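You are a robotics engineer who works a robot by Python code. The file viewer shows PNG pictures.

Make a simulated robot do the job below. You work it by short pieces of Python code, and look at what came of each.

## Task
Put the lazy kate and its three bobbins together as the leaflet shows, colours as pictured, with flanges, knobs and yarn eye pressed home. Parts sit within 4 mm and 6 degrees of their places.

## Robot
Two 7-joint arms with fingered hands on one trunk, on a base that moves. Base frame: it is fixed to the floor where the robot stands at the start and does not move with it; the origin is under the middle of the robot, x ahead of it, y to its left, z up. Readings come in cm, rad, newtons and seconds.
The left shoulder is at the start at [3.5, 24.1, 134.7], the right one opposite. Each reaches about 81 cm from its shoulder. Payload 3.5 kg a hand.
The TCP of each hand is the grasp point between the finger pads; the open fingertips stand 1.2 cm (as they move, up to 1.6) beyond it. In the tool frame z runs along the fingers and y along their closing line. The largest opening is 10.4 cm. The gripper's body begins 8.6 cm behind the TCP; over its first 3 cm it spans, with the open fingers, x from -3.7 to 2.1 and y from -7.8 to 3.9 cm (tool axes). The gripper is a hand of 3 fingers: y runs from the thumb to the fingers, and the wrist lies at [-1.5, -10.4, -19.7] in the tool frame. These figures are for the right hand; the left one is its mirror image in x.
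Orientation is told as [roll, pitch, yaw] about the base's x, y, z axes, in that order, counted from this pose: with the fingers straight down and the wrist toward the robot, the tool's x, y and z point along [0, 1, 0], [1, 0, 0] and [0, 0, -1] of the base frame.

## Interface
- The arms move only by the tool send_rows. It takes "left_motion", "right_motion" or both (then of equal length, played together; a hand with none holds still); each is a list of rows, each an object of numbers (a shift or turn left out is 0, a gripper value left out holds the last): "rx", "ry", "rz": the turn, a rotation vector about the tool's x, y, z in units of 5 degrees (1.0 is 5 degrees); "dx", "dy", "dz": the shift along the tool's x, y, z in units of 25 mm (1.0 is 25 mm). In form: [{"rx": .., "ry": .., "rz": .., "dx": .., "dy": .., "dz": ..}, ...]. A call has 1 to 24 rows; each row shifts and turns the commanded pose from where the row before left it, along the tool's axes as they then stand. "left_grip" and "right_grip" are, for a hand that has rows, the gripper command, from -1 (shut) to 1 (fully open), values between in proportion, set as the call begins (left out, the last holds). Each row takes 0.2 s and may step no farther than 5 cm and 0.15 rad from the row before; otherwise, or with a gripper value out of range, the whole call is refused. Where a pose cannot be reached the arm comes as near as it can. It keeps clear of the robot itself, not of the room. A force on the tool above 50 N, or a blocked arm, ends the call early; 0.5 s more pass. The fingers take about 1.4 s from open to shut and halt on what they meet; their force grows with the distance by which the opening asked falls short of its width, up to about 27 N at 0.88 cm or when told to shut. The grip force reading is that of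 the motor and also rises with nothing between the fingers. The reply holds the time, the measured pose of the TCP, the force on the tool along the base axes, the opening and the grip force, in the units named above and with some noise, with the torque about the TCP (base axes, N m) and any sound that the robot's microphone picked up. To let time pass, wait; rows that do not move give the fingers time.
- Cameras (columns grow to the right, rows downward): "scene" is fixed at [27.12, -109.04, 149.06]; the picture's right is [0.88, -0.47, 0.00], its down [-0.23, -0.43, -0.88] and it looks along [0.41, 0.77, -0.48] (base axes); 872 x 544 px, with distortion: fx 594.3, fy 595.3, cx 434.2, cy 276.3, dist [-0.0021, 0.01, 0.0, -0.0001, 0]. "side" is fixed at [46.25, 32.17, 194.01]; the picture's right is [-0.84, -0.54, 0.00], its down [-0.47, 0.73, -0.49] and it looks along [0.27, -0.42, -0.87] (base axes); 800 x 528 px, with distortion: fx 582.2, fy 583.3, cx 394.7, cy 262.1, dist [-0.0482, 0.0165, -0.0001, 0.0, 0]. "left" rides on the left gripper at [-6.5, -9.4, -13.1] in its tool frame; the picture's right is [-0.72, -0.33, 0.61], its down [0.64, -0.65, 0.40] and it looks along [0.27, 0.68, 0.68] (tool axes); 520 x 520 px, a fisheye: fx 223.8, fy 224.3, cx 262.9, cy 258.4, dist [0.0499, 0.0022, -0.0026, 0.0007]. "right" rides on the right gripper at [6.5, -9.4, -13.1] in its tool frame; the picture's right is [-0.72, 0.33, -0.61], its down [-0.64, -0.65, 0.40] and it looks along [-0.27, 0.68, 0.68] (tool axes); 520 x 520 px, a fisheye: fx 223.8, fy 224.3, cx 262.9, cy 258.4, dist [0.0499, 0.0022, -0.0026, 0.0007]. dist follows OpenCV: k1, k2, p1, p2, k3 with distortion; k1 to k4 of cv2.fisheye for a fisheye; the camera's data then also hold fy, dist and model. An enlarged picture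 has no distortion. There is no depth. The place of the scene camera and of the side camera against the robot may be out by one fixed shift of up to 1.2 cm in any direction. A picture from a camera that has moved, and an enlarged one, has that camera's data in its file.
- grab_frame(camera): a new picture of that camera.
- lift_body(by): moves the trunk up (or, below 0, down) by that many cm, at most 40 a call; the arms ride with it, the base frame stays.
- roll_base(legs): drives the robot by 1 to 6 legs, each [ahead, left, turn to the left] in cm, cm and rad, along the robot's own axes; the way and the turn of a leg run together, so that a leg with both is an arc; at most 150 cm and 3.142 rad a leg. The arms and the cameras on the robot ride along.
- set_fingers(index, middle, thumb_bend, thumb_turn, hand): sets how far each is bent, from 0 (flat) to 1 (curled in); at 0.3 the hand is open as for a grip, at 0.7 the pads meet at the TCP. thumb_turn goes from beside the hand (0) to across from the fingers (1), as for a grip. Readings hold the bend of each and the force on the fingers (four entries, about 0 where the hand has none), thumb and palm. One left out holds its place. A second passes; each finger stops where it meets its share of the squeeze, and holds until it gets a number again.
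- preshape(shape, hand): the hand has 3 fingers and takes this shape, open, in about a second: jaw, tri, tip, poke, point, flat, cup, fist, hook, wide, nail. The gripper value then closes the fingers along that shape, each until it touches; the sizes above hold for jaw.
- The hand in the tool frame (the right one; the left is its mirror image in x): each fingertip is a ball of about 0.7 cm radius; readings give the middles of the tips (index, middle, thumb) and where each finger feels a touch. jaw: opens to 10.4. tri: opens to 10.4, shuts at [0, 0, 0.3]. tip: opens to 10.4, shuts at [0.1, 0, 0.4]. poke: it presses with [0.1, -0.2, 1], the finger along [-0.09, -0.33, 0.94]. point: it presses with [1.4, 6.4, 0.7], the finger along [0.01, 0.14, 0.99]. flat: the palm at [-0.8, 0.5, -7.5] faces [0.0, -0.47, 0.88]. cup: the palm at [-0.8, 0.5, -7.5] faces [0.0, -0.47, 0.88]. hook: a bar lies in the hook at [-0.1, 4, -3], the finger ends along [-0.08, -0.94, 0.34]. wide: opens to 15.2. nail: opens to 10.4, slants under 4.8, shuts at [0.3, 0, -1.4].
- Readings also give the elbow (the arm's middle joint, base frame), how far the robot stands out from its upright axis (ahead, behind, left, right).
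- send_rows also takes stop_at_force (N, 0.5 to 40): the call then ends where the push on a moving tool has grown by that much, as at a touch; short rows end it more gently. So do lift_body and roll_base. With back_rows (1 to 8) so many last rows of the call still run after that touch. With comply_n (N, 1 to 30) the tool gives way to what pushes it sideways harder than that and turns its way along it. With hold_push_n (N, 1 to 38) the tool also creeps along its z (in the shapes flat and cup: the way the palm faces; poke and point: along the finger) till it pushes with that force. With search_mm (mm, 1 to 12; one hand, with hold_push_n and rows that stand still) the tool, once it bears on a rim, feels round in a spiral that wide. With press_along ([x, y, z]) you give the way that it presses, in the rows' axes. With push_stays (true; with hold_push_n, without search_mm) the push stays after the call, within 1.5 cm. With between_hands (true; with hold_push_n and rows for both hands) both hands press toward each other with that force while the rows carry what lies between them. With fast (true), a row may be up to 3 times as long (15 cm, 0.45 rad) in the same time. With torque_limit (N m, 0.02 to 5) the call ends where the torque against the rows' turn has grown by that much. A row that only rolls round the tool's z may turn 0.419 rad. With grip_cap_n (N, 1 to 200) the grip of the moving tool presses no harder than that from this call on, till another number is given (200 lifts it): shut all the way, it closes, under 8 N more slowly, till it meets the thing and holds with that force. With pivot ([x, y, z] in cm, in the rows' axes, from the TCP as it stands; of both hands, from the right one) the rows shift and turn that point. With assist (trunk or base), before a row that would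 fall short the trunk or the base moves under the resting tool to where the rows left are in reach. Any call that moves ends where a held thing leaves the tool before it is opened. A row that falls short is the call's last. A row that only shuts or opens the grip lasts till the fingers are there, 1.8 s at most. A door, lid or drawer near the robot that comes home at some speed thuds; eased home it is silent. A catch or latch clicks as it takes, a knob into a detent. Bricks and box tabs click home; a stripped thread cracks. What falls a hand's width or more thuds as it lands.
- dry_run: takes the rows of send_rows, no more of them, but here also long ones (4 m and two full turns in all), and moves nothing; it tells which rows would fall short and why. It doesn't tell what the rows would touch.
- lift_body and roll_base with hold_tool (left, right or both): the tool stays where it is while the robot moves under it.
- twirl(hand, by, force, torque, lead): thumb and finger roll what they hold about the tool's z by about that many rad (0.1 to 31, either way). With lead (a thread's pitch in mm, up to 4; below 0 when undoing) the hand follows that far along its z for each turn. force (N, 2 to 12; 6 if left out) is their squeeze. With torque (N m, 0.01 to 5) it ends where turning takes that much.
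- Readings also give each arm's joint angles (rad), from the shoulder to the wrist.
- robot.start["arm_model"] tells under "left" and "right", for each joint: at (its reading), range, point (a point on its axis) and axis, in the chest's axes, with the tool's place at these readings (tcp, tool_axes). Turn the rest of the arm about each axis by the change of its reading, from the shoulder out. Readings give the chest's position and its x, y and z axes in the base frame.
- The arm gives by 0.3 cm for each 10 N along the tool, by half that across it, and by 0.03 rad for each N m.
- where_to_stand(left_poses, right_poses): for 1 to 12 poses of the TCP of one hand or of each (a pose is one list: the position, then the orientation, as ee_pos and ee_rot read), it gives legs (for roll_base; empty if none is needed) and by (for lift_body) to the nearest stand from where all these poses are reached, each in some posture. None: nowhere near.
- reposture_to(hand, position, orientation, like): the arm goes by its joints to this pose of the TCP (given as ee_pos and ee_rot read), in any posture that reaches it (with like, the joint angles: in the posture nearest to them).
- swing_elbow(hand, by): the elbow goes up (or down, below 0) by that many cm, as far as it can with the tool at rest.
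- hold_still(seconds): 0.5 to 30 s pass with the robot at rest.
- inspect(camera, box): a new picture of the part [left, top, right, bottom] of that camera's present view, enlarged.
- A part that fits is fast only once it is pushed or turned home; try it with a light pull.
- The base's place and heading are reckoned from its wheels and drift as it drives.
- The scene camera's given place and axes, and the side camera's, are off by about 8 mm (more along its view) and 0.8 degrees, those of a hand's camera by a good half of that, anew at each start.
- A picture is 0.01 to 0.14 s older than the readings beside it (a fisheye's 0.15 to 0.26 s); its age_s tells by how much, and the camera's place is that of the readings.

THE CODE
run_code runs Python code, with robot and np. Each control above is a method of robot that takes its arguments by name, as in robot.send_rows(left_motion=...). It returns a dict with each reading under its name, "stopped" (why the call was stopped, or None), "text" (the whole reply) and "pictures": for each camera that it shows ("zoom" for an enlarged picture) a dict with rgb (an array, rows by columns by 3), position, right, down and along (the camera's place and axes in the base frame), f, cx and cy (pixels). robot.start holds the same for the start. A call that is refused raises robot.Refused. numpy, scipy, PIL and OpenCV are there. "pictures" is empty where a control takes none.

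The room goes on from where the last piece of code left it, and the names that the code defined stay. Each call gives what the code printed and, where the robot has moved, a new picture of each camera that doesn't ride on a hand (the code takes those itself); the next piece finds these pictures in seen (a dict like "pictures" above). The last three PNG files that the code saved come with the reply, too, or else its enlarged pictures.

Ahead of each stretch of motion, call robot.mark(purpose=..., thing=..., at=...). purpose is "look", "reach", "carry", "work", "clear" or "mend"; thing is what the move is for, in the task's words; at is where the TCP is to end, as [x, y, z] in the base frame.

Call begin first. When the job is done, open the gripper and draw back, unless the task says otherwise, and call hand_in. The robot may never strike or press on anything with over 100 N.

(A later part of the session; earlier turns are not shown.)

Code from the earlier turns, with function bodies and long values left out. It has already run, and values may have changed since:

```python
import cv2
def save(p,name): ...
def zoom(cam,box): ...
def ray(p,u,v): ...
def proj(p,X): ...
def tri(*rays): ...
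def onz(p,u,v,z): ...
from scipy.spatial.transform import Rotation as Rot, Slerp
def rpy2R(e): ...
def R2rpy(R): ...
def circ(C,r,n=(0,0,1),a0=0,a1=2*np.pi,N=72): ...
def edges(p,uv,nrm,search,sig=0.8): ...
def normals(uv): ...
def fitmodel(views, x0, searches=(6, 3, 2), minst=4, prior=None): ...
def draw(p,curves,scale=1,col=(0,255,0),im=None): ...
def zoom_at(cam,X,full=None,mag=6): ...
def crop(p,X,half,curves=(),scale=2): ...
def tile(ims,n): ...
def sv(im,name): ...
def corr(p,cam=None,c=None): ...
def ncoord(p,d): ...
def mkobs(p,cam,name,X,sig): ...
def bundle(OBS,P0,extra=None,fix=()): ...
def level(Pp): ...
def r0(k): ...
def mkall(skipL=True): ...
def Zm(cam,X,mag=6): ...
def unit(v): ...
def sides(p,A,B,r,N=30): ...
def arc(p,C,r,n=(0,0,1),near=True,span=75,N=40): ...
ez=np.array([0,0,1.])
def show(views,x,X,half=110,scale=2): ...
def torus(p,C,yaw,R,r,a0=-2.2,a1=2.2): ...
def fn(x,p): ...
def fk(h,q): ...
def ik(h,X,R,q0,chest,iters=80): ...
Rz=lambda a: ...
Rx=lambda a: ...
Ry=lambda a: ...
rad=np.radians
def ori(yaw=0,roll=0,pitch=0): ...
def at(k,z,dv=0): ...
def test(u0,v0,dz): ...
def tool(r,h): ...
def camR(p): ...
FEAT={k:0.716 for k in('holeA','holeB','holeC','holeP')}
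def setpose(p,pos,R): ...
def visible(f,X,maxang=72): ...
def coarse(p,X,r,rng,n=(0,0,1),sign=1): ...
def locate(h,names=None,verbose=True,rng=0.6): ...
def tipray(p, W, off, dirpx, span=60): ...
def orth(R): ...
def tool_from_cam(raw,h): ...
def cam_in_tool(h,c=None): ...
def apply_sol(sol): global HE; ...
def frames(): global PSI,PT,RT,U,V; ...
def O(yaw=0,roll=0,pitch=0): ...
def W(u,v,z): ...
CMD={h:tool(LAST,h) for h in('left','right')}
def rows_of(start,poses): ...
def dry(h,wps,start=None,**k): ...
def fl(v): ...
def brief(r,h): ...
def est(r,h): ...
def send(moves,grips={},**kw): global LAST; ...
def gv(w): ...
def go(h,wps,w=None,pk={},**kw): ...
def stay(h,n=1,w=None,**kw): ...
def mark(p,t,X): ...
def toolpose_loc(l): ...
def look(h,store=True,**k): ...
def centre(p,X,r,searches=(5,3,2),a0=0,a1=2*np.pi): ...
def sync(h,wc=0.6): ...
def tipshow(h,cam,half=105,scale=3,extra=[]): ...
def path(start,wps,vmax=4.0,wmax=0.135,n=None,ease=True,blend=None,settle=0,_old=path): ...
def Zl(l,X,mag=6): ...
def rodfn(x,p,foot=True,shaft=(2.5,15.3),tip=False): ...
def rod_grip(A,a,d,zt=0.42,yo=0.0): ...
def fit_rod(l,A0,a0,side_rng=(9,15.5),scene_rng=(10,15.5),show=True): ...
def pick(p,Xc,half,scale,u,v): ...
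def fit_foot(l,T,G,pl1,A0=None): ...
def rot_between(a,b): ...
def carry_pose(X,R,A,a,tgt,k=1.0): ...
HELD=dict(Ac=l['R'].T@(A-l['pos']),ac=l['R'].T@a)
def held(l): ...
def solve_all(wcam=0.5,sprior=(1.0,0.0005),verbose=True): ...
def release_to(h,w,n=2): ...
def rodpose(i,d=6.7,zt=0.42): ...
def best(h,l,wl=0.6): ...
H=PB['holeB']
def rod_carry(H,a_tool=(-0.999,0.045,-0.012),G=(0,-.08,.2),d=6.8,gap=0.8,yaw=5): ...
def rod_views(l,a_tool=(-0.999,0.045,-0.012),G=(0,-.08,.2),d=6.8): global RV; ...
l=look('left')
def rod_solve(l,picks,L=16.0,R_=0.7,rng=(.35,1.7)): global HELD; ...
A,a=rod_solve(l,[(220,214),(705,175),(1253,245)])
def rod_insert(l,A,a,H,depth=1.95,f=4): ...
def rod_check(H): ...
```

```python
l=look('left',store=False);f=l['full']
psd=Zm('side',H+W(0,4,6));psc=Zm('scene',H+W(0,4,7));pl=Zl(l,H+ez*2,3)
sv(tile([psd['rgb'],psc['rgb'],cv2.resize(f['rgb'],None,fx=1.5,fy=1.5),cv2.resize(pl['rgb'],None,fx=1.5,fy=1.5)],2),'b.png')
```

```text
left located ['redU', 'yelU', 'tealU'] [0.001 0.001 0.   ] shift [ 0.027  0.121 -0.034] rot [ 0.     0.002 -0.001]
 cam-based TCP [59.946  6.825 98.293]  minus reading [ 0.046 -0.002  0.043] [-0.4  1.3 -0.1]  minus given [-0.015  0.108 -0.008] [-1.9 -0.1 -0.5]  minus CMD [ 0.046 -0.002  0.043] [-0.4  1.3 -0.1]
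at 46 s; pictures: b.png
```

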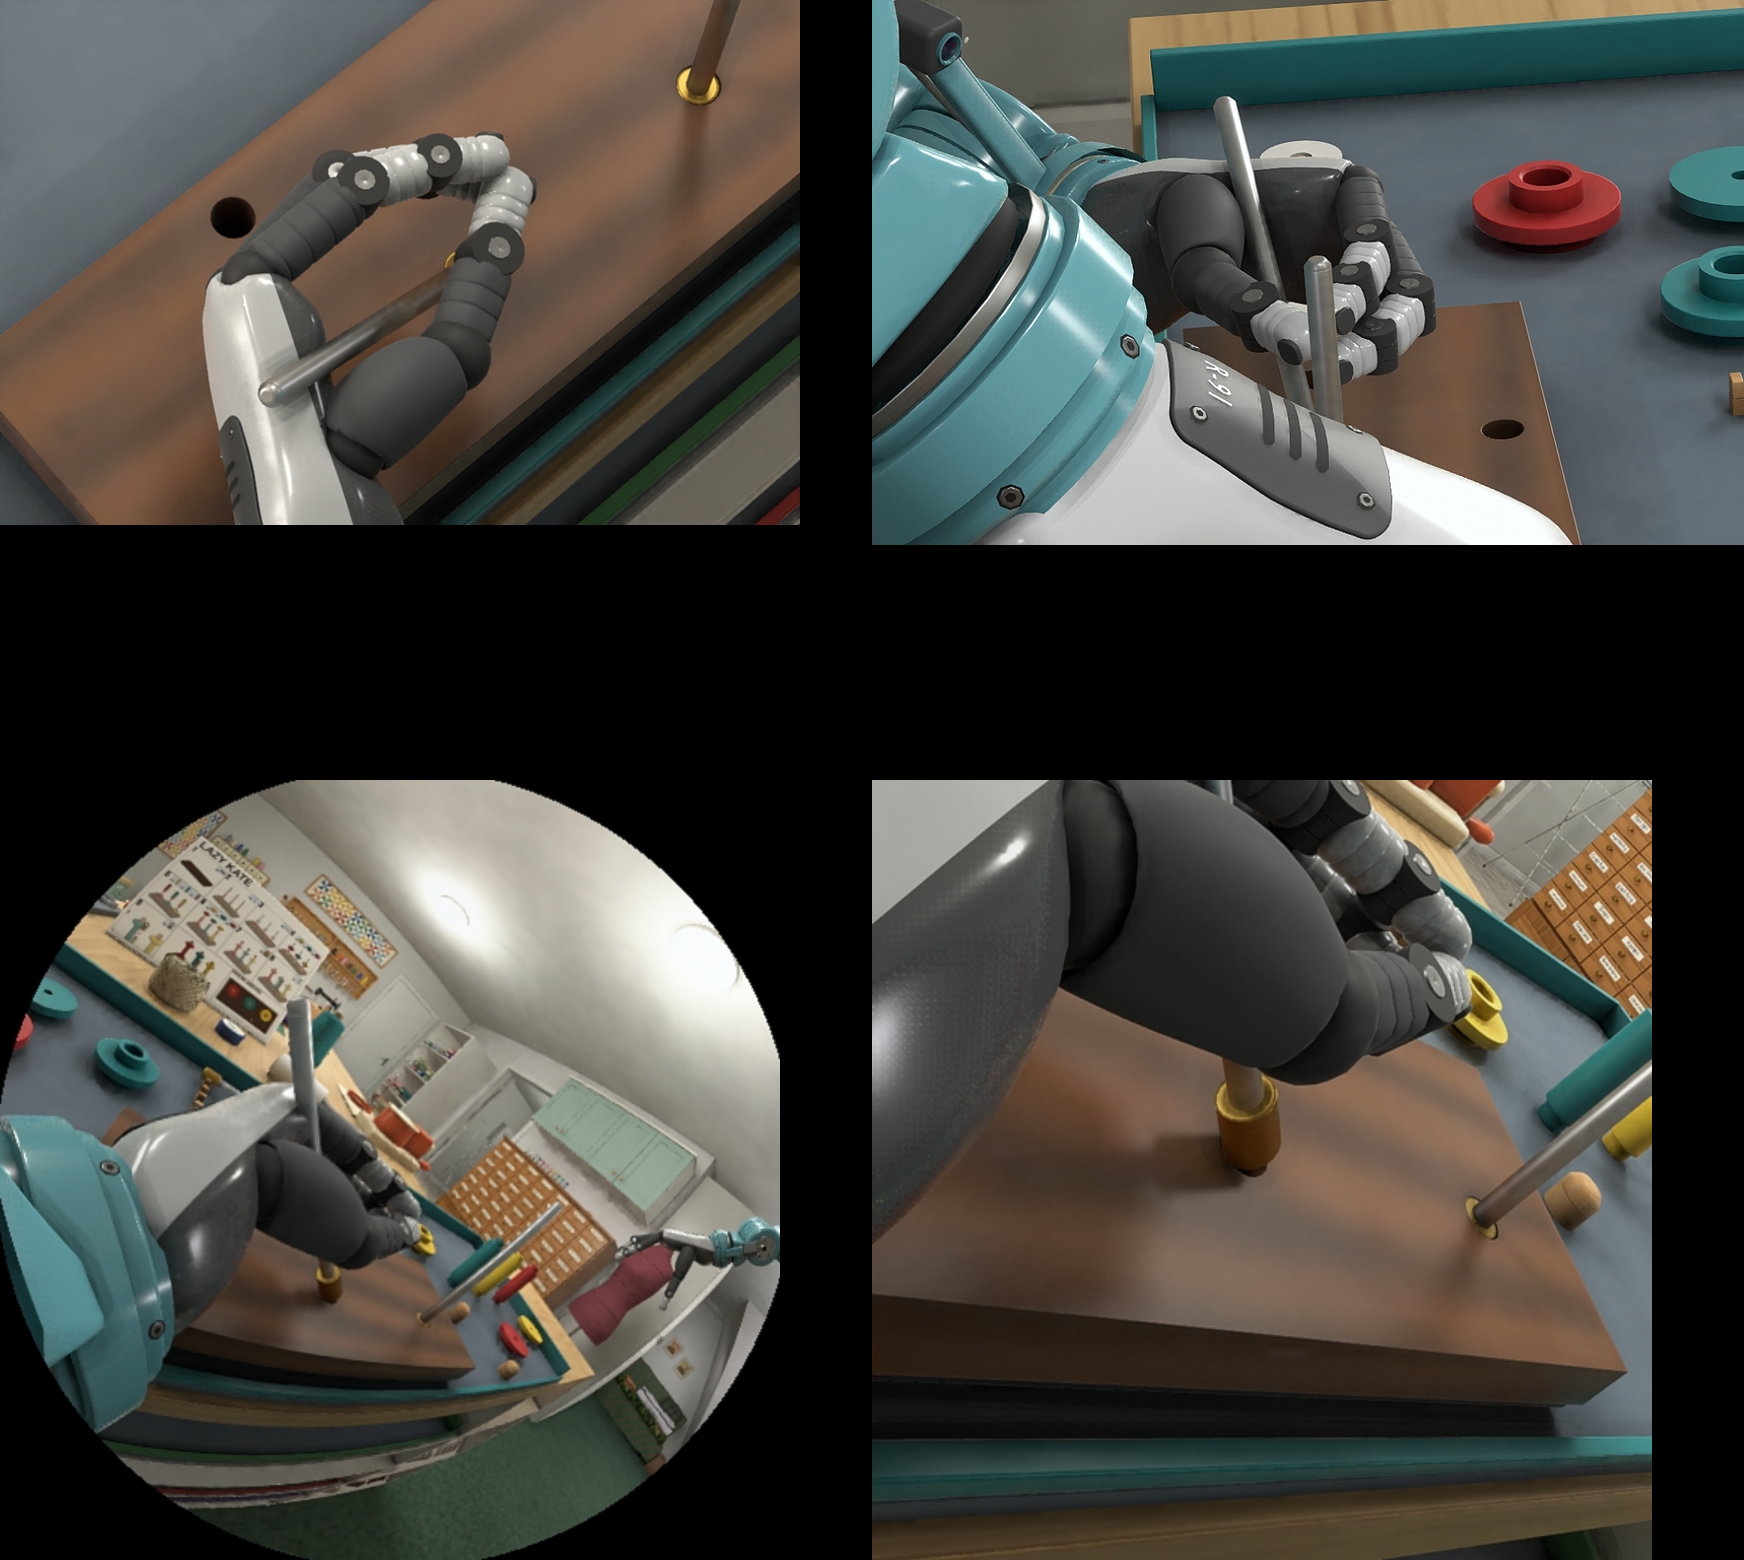

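```python
T,e=tri(ray(psd,268,394),ray(psc,1223-872,100),ray(f,298/1.5,(1003-780)/1.5));print(RT.T@T,e,np.linalg.norm(T-H))
a=unit(T-H);X,R=toolpose_loc(l);print(RT.T@a,np.degrees(np.arccos(a[2])))
for s in range(6,14): print(s,R.T@(H+a*s-X),RT.T@(a*s))
# outline of the hand in the side view, in the tool's y,z at given x
for uv,xt in[((322,372),-1.5),((325,330),-1.5),((335,385),-1.0),((355,357),-0.7),((400,338),-0.7)]:
    o,d=ray(psd,*uv);ot=R.T@(o-X);dt=R.T@d;print(uv,ot+dt*(xt-ot[0])/dt[0])
```

```text
[ 57.857  17.835 102.74 ] [0.14, 0.69, 0.63] 15.950773885335781
[-0.126  0.709  0.694] 46.06762663873481
6 [ 2.379 -0.688 -4.03 ] [-0.754  4.255  4.163]
7 [ 1.677 -0.694 -4.742] [-0.879  4.964  4.857]
8 [ 0.975 -0.7   -5.454] [-1.005  5.673  5.55 ]
9 [ 0.273 -0.706 -6.166] [-1.13   6.382  6.244]
10 [-0.429 -0.712 -6.879] [-1.256  7.091  6.938]
11 [-1.131 -0.718 -7.591] [-1.382  7.8    7.632]
12 [-1.833 -0.724 -8.303] [-1.507  8.509  8.326]
13 [-2.535 -0.73  -9.015] [-1.633  9.219  9.02 ]
(322, 372) [-1.5   -0.787 -8.563]
(325, 330) [-1.5    0.036 -7.565]
(335, 385) [-1.    -1.255 -8.418]
(355, 357) [-0.7   -1.036 -7.27 ]
(400, 338) [-0.7   -1.565 -5.874]
at 46 s; pictures: none, as the robot has not moved
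```

```python
for pr in[(0,1),(0,2),(1,2)]:
    rs=[ray(psd,268,394),ray(psc,1223-872,100),ray(f,298/1.5,(1003-780)/1.5)]
    T,e=tri(rs[pr[0]],rs[pr[1]]);print(pr,RT.T@T,e,np.linalg.norm(T-H))
print(psd['age_s'],psc['age_s'],f['age_s'])
T,e=tri(rs[0],rs[1]);a=unit(T-H)
for s in range(9,14): print(s,R.T@(H+a*s-X),RT.T@(a*s))
```

```text
(0, 1) [ 57.898  17.662 102.157] [0.25, 0.25] 15.422171416201628
(0, 2) [ 57.848  18.048 103.335] [0.04, 0.04] 16.51856975913465
(1, 2) [ 57.724  17.846 102.724] [0.66, 0.66] 15.964995065725267
0.106 0.089 0.177
9 [ 0.397 -0.721 -6.286] [-1.145  6.5    6.118]
10 [-0.291 -0.728 -7.012] [-1.272  7.222  6.798]
11 [-0.979 -0.736 -7.737] [-1.4    7.945  7.478]
12 [-1.667 -0.743 -8.463] [-1.527  8.667  8.158]
13 [-2.355 -0.751 -9.188] [-1.654  9.389  8.838]
at 46 s; pictures: none, as the robot has not moved
```

```python
f2=robot.grab_frame(camera='left')['pictures']['left']
print(f2['age_s'],np.abs(f2['rgb'].astype(int)-f['rgb']).mean())
psd2=Zm('side',H+W(0,4,6));psc2=Zm('scene',H+W(0,4,7))
print(psd2['age_s'],psc2['age_s'])
T,e=tri(rs[0],rs[2]);T=H+unit(T-H)*16
ln=[np.array([H+(T-H)*s for s in np.linspace(0,1,17)])]
pl2=Zl(l,T,4)
sv(tile([draw(psd2,ln),draw(psc2,ln),draw(f,ln),draw(pl2,ln)],2),'b.png')
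```

```text
0.177 1.052551775147929
0.106 0.089
at 46 s; pictures: b.png
```

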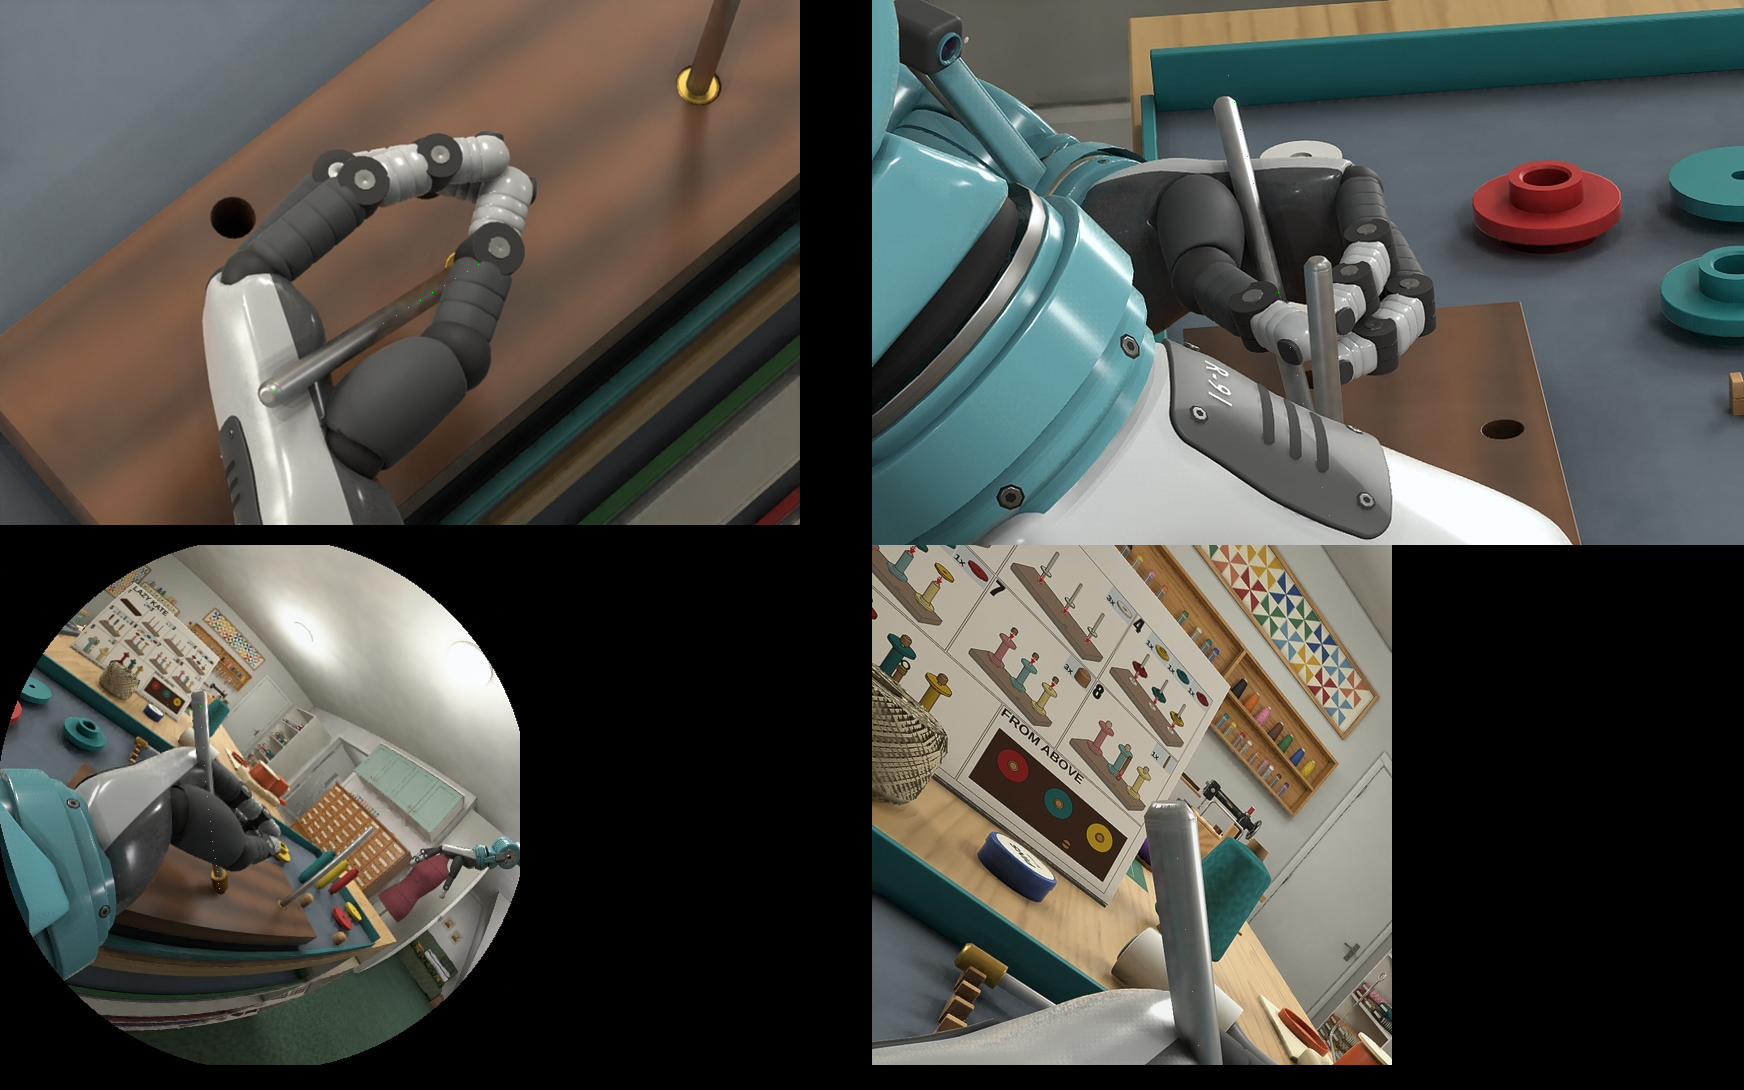

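```python
r=robot.hold_still(seconds=0.5);LAST=r;brief(r,'left')
l=look('left',store=False);f=l['full'] if l else corr(robot.grab_frame(camera='left')['pictures']['left'],'left')
psd=Zm('side',H+W(0,4,6));psc=Zm('scene',H+W(0,4,7));pl=Zl(l,H+ez*2,3) if l else Zm('left',H+ez*2,3)
sv(tile([draw(psd,ln),draw(psc,ln),draw(f,ln),draw(pl,ln)],2),'b.png')
```

```text
left t 46.0 stop None uvz [59.904  6.817 98.25 ] rpy [-90.4  -4.8   5. ] F [ 0.048  0.853 -0.5  ] T [-0.016 -0.015  0.01 ] w 0.27 gf 5.8
   tips [[-0.52, 0.49, 0.29], [1.14, 0.36, 0.32], [0.02, -0.41, 0.07]] ff [0.0, 0.0, 0.1, 0.0, 0.4, 0.4] q [-0.115, 0.698, -0.572, 1.904, -0.086, 0.326, 2.037]
   >> left_mean force: [0.07, 0.11, -0.47]
   >> left_touch: [-, -, [-1.05, -1.17, -7.97]]
   >> right_mean force: [0.02, -0.42, -0.38]
left located ['redU', 'yelU', 'tealU'] [0.001 0.001 0.   ] shift [ 0.027  0.119 -0.039] rot [ 0.     0.001 -0.001]
 cam-based TCP [59.947  6.822 98.288]  minus reading [0.043 0.005 0.038] [-0.5  1.3 -0. ]  minus given [-0.014  0.106 -0.015] [-1.8 -0.1 -0.4]  minus CMD [ 0.046 -0.004  0.038] [-0.5  1.3 -0. ]
at 46 s; pictures: scene, side, b.png
```

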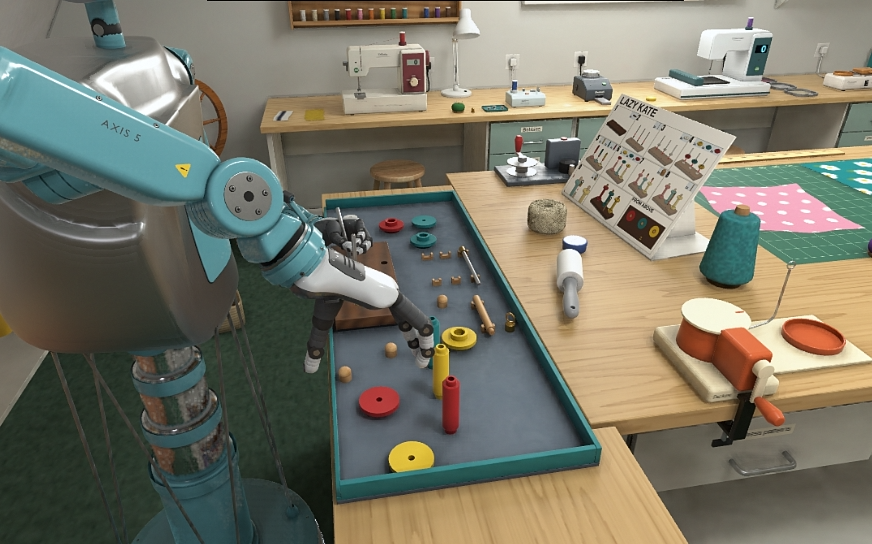

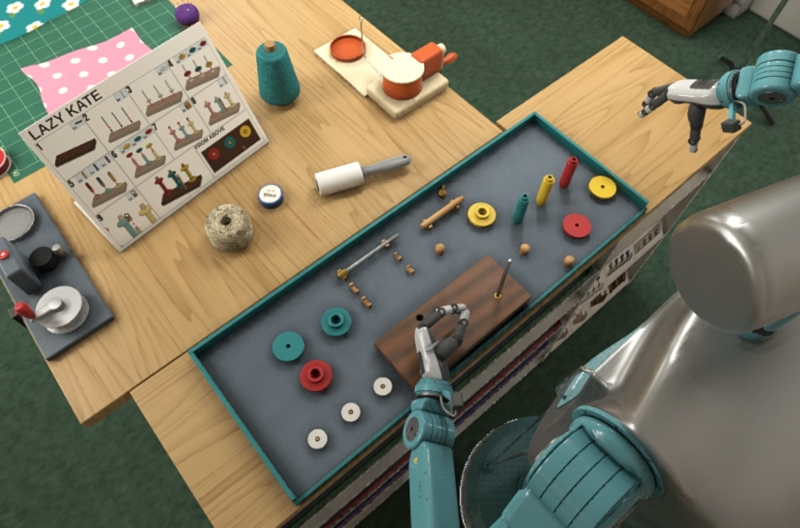

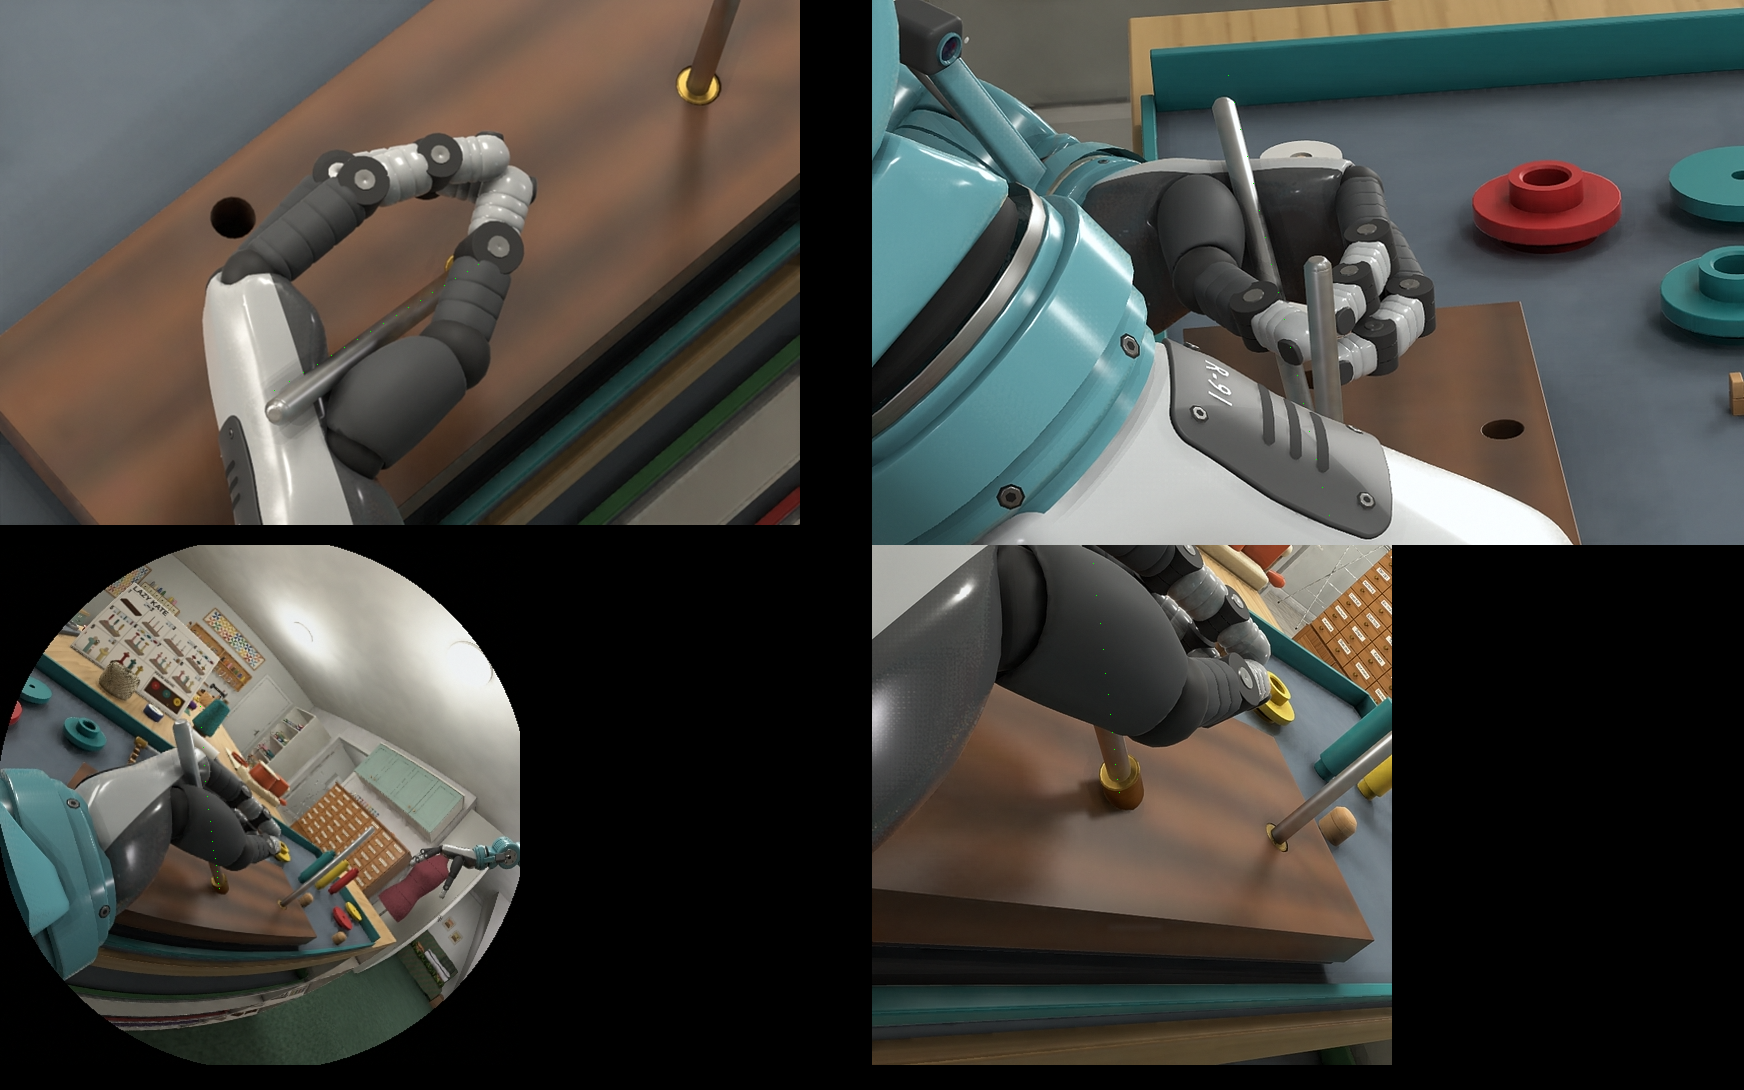

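```python
T,e=tri(ray(psd,274,411),ray(psc,1222-872,101),ray(f,180,724-545));print(RT.T@T,e,np.linalg.norm(T-H))
a=unit(T-H);X,R=toolpose_loc(l);th0=np.arccos(a[2]);print(RT.T@a,np.degrees(th0))
for s in(10,11,12): print(s,R.T@(H+a*s-X),RT.T@(a*s))
s0=11.3;Kt=R.T@(H+a*s0-X);hd=unit(a*[1,1,0])
best('left',l);X,R=CMD['left']
def arcpose(th): return (H+s0*(np.cos(th)*ez+np.sin(th)*hd)-R@Kt,R)
ps=[arcpose(t) for t in th0+(rad(15)-th0)*np.array([.03,.09,.17,.26,.35,.44,.53,.62,.71,.8,.88,.95,.99,1,1,1])]
print(RT.T@ps[0][0],RT.T@X,RT.T@ps[-1][0],RT.T@arcpose(0)[0])
mark('mend','spindle rod',arcpose(0)[0])
r=send({'left':ps},stop_at_force=4)
l=look('left',store=False);f=l['full'] if l else corr(robot.grab_frame(camera='left')['pictures']['left'],'left')
psd=Zm('side',H+W(0,1,7));psc=Zm('scene',H+W(0,1,9));pl=Zl(l,H+ez*2,3) if l else Zm('left',H+ez*2,3)
ln=[np.array([H+ez*s for s in np.linspace(0,14,15)])]
sv(tile([draw(psd,ln),draw(psc,ln),draw(f,ln),draw(pl,ln)],2),'b.png')
```

```text
[ 57.662  17.858 101.932] [0.07, 0.06, 0.07] 15.445291791877267
[-0.142  0.734  0.664] 48.376203511154436
10 [-0.153 -0.88  -7.144] [-1.423  7.338  6.642]
11 [-0.827 -0.903 -7.883] [-1.566  8.072  7.307]
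12 [-1.501 -0.926 -8.621] [-1.708  8.806  7.971]
[59.973  6.693 98.432] [59.941  6.8   98.284] [ 60.999   1.402 101.694] [ 61.556  -1.47  102.079]
   off [ 0.019  0.023 -0.114] [ 0.  -1.1 -0.1]
left t 49.8 stop None uvz [ 61.018   1.424 101.58 ] rpy [-90.4  -4.8   5. ] F [-0.465  0.484  0.3  ] T [0.   0.   0.02] w 0.0 gf 5.9
   tips [[-0.57, 0.47, 0.37], [1.12, 0.2, 0.41], [0.18, -0.4, 0.33]] ff [0.1, 0.0, 0.0, 0.0, 0.0, 0.2] q [-0.012, 0.618, -0.668, 2.004, -0.098, 0.113, 2.019]
   >> left_mean force: [0.04, -0.06, 0.09]
   >> right_mean force: [0.16, 0.14, -0.21]
   >> left joints allow a turn about the tool's z of: [6.283, -3.491]
numpy/_core/fromnumeric.py:3860: RuntimeWarning: Mean of empty slice.
  return _methods._mean(a, axis=axis, dtype=dtype,
numpy/_core/_methods.py:144: RuntimeWarning: invalid value encountered in scalar divide
  ret = ret.dtype.type(ret / rcount)
code8:49: RuntimeWarning: Mean of empty slice.
  return x,(round(float(np.median(r)),2),len(r),round(float((r<0.7).mean()),2))
left located ['redU', 'yelU', 'yelC'] [0.001 0.001 0.001] shift [ 0.016 -0.116 -0.061] rot [-0.     0.001 -0.001]
 cam-based TCP [ 60.997   1.337 101.616]  minus reading [-0.022 -0.088  0.036] [-0.5  1.4  0.8]  minus given [ 0.04  -0.121 -0.048] [-1.3  0.3 -0.6]  minus CMD [-0.003 -0.065 -0.079] [-0.5  0.3  0.7]
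at 50 s; pictures: scene, side, b.png
```

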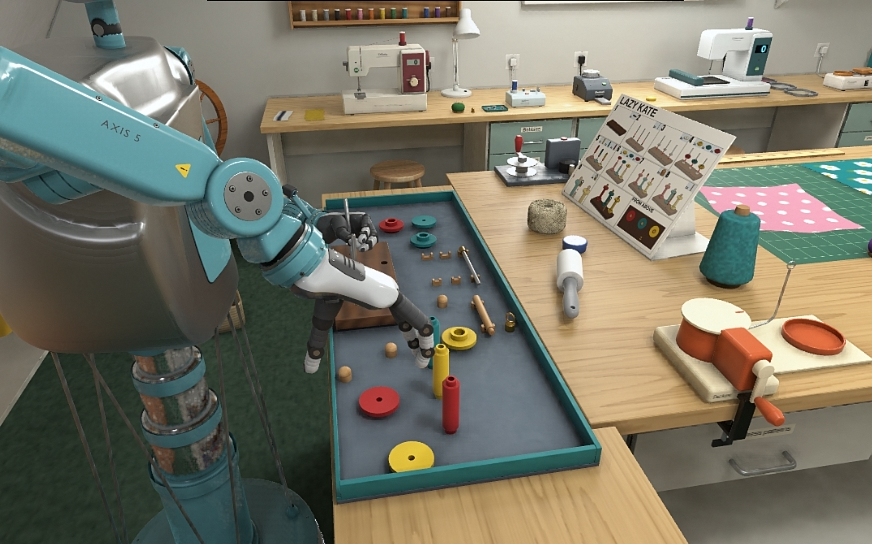

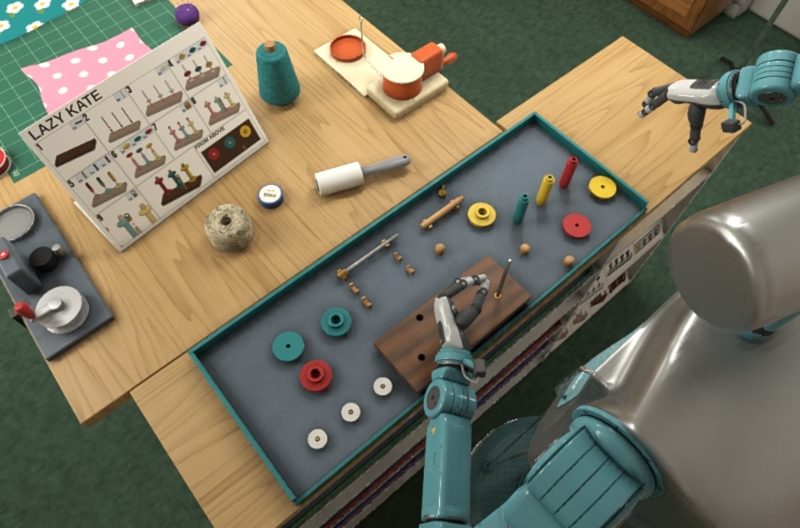

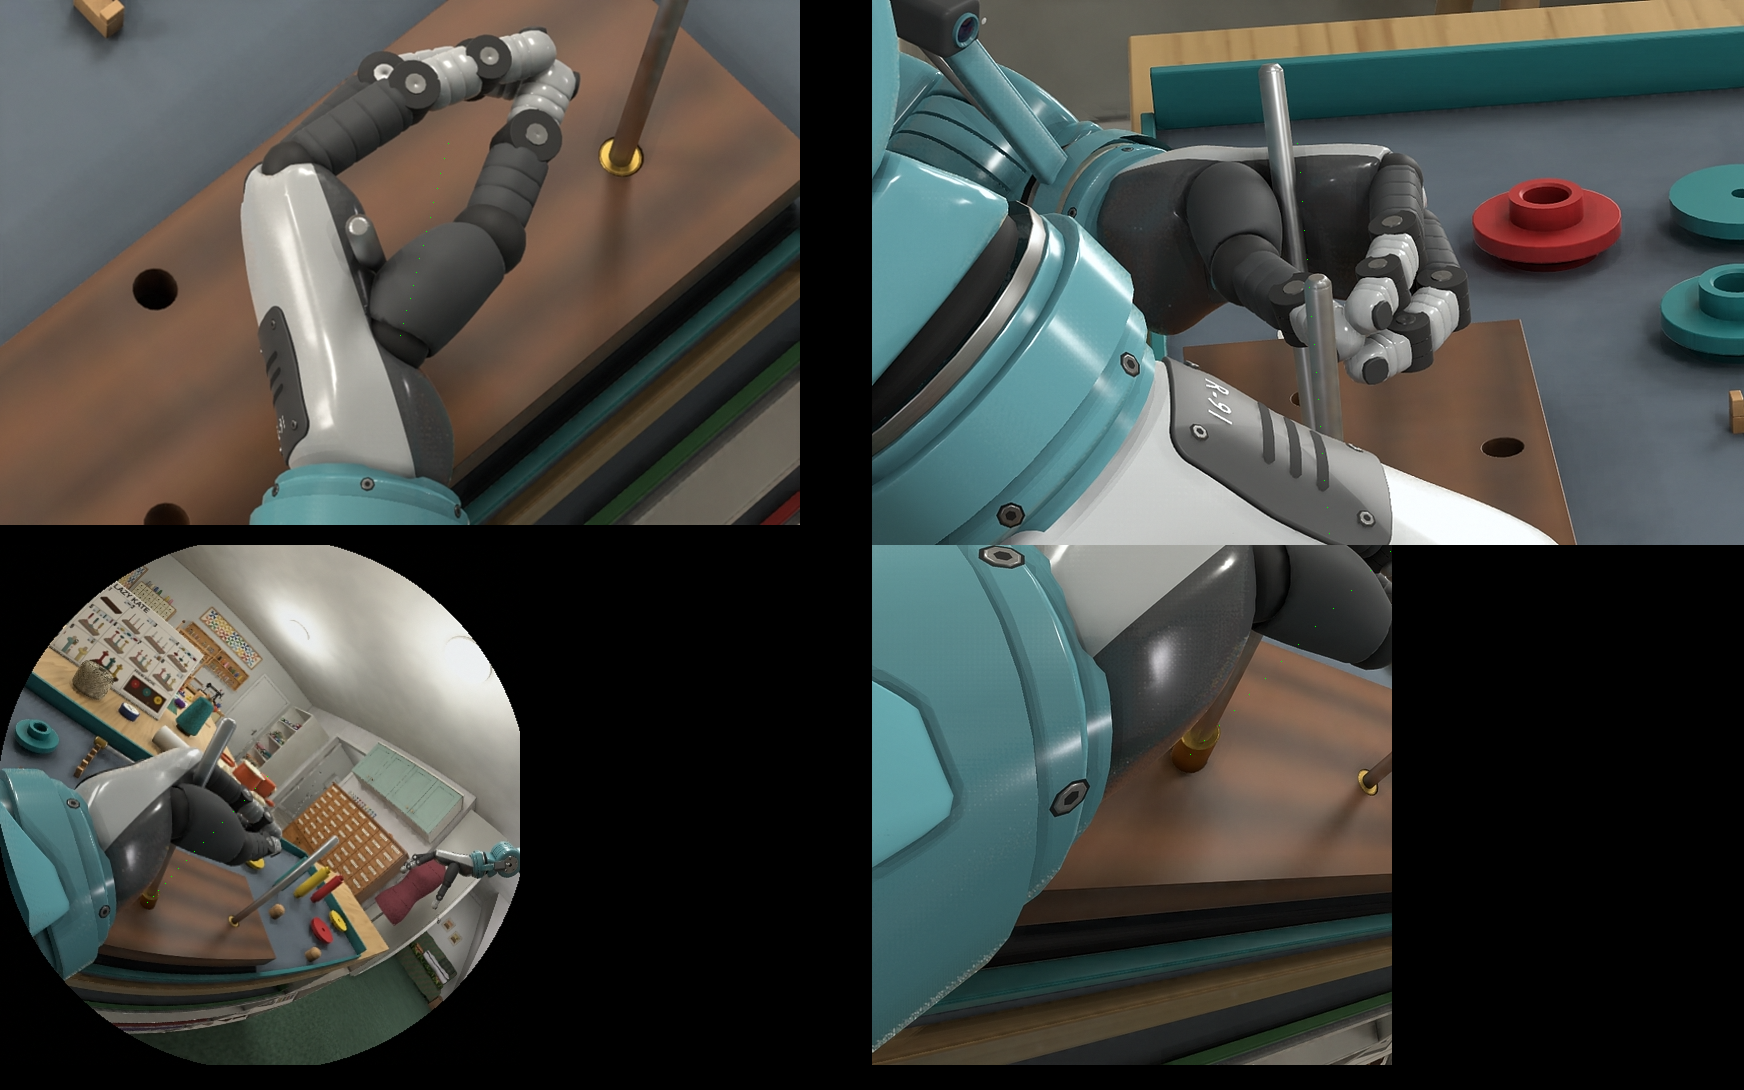

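```python
T,e=tri(ray(psd,358,226),ray(psc,1271-872,67),ray(f,228,721-545));print(RT.T@T,e,np.linalg.norm(T-H))
a=unit(T-H);X,R=toolpose_loc(l);th0=np.arccos(a[2]);print(RT.T@a,np.degrees(th0))
for s in(9,10,11,12): print(s,R.T@(H+a*s-X),RT.T@(a*s))
s0=10.5;Kt=R.T@(H+a*s0-X);hd=unit(a*[1,1,0])
best('left',l);X,R=CMD['left']
ps=[arcpose(t) for t in th0+(rad(2.5)-th0)*np.array([.08,.22,.38,.54,.68,.8,.9,.97,1,1,1])]
print(RT.T@X,RT.T@ps[-1][0])
r=send({'left':ps},stop_at_force=2.5)
l=look('left',store=False);f=l['full'] if l else corr(robot.grab_frame(camera='left')['pictures']['left'],'left')
psd=Zm('side',H+W(0,1,7));psc=Zm('scene',H+W(0,1,9));pl=Zl(l,H+ez*2,3) if l else Zm('left',H+ez*2,3)
ln=[np.array([H+ez*s for s in np.linspace(0,14,15)])]
sv(tile([draw(psd,ln),draw(psc,ln),draw(f,ln),draw(pl,ln)],2),'b.png')
```

```text
[ 59.317  10.66  106.588] [0.03, 0.02, 0.03] 15.487074440890465
[-0.035  0.267  0.963] 15.627951715075051
9 [ 1.15  -0.874 -7.699] [-0.316  2.404  8.667]
10 [ 0.187 -0.807 -7.961] [-0.351  2.671  9.63 ]
11 [-0.776 -0.739 -8.222] [-0.386  2.938 10.593]
12 [-1.738 -0.672 -8.484] [-0.421  3.205 11.556]
[ 60.993   1.378 101.618] [ 61.305  -1.014 101.991]
   off [-0.133 -0.007 -0.071] [ 2.2 -1.9  0.4]
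left t 52.1 stop None uvz [ 61.172  -1.021 101.92 ] rpy [-90.3  -4.8   5.1] F [ 0.244 -0.448 -0.3  ] T [-0.004 -0.022  0.02 ] w 0.0 gf 5.9
   tips [[-0.57, 0.47, 0.37], [1.12, 0.2, 0.41], [0.18, -0.4, 0.33]] ff [0.0, 0.0, 0.0, 0.0, 0.0, 0.0] q [0.019, 0.557, -0.709, 1.998, -0.11, 0.058, 1.995]
   >> left_mean force: [0.18, 0.26, -0.16]
   >> right_mean force: [-0.07, 0.27, 0.5]
   >> left joints allow a turn about the tool's z of: [6.283, -3.491]
left located ['redU', 'yelU', 'yelC'] [0.002 0.002 0.001] shift [-0.133  0.033 -0.131] rot [ 0.001  0.002 -0.002]
 cam-based TCP [ 61.188  -1.057 101.898]  minus reading [ 0.015 -0.036 -0.022] [-2.3  1.7 -0.7]  minus given [-0.14  -0.03  -0.089] [-2.9 -0.4 -0.5]  minus CMD [-0.117 -0.043 -0.094] [-0.  -0.2 -0.3]
at 52 s; pictures: scene, side, b.png
```

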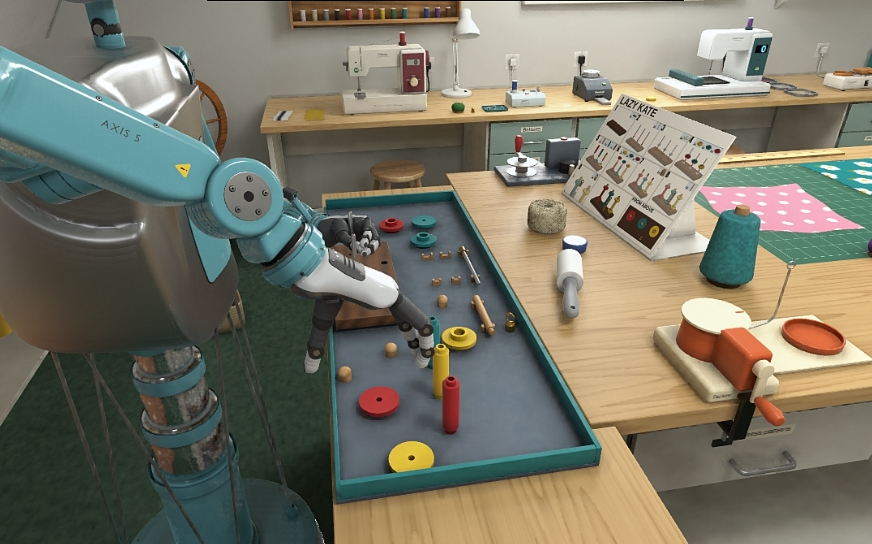

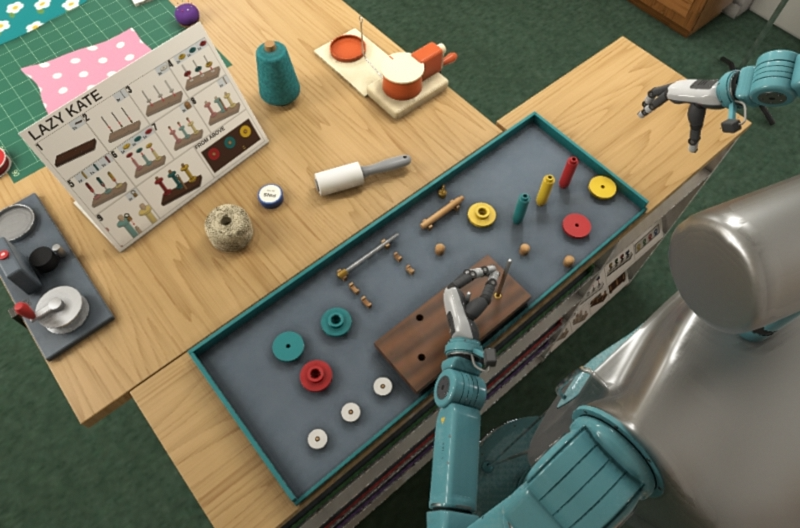

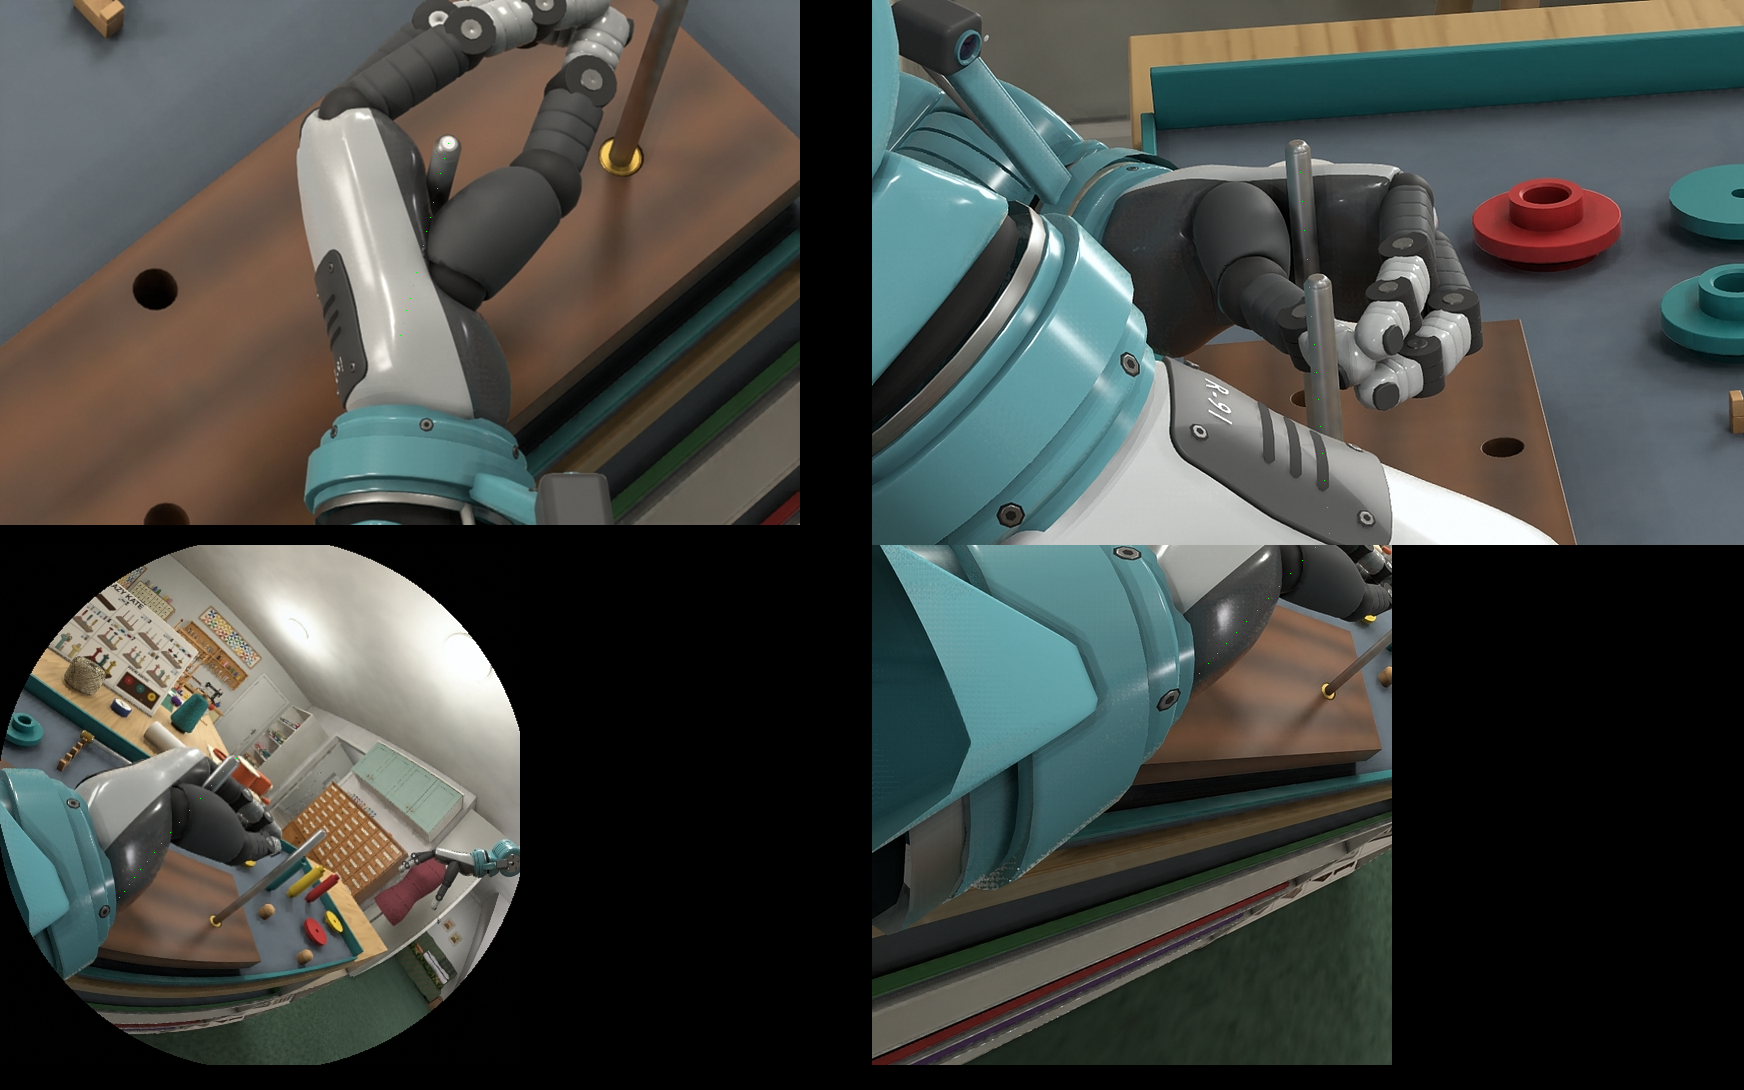

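```python
FEAT.pop('holeB')
best('left',l);X0,R0_=CMD['left'];sync('right',0.5)
g,Rg=rodpose('3',zt=0.17);g=g+U*0.05
wpsL=[(X0+W(0,2.5,1.5),R0_),(X0+W(0,3.5,8.5),R0_),(W(72,6,109),O(2,-55)),(g+[0,0,7],Rg),(g+[0,0,2.0],Rg)]
pL=path(CMD['left'],wpsL,vmax=3.5,settle=2,blend=0.35)
pR=path(CMD['right'],[(W(74,-28,122),O())],n=14)
for X,R in pL: print((RT.T@X).round(1),end=' ')
r=robot.dry_run(left_motion=rows_of(CMD['left'],pL)[:24],right_motion=rows_of(CMD['right'],pR+[pR[-1]]*20)[:min(24,len(pL))]);print(len(pL),r['text'])
```

```text
[ 61.2   0.  102.5] [ 61.2   1.5 104.2] [ 61.2   2.1 107.6] [ 61.9   2.6 110. ] [ 64.    3.4 110.1] [ 66.3   4.1 109.8] [ 68.6   4.9 109.4] [ 70.8   5.6 108.9] [ 72.8   6.4 107.9] [ 74.6   7.1 106.5] [ 76.3   7.8 104.9] [ 78.    8.5 103.2] [ 79.7   9.2 101.6] [ 81.4   9.9 100. ] [83.1 10.6 98.4] [84.2 11.1 96. ] [84.2 11.1 93.6] [84.2 11.1 92.4] [84.2 11.1 92.4] [84.2 11.1 92.4] 20 every row is in reach
left fingertips at the last pose, as now bent (base frame): [[84.0, -15.2, 92.0], [84.2, -13.5, 92.0], [83.4, -14.3, 92.1]]
right fingertips at the last pose, as now bent (base frame): [[68.0, -50.0, 121.8], [67.6, -51.6, 121.7], [56.7, -47.1, 121.9]]
at 52 s; pictures: scene, side
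```

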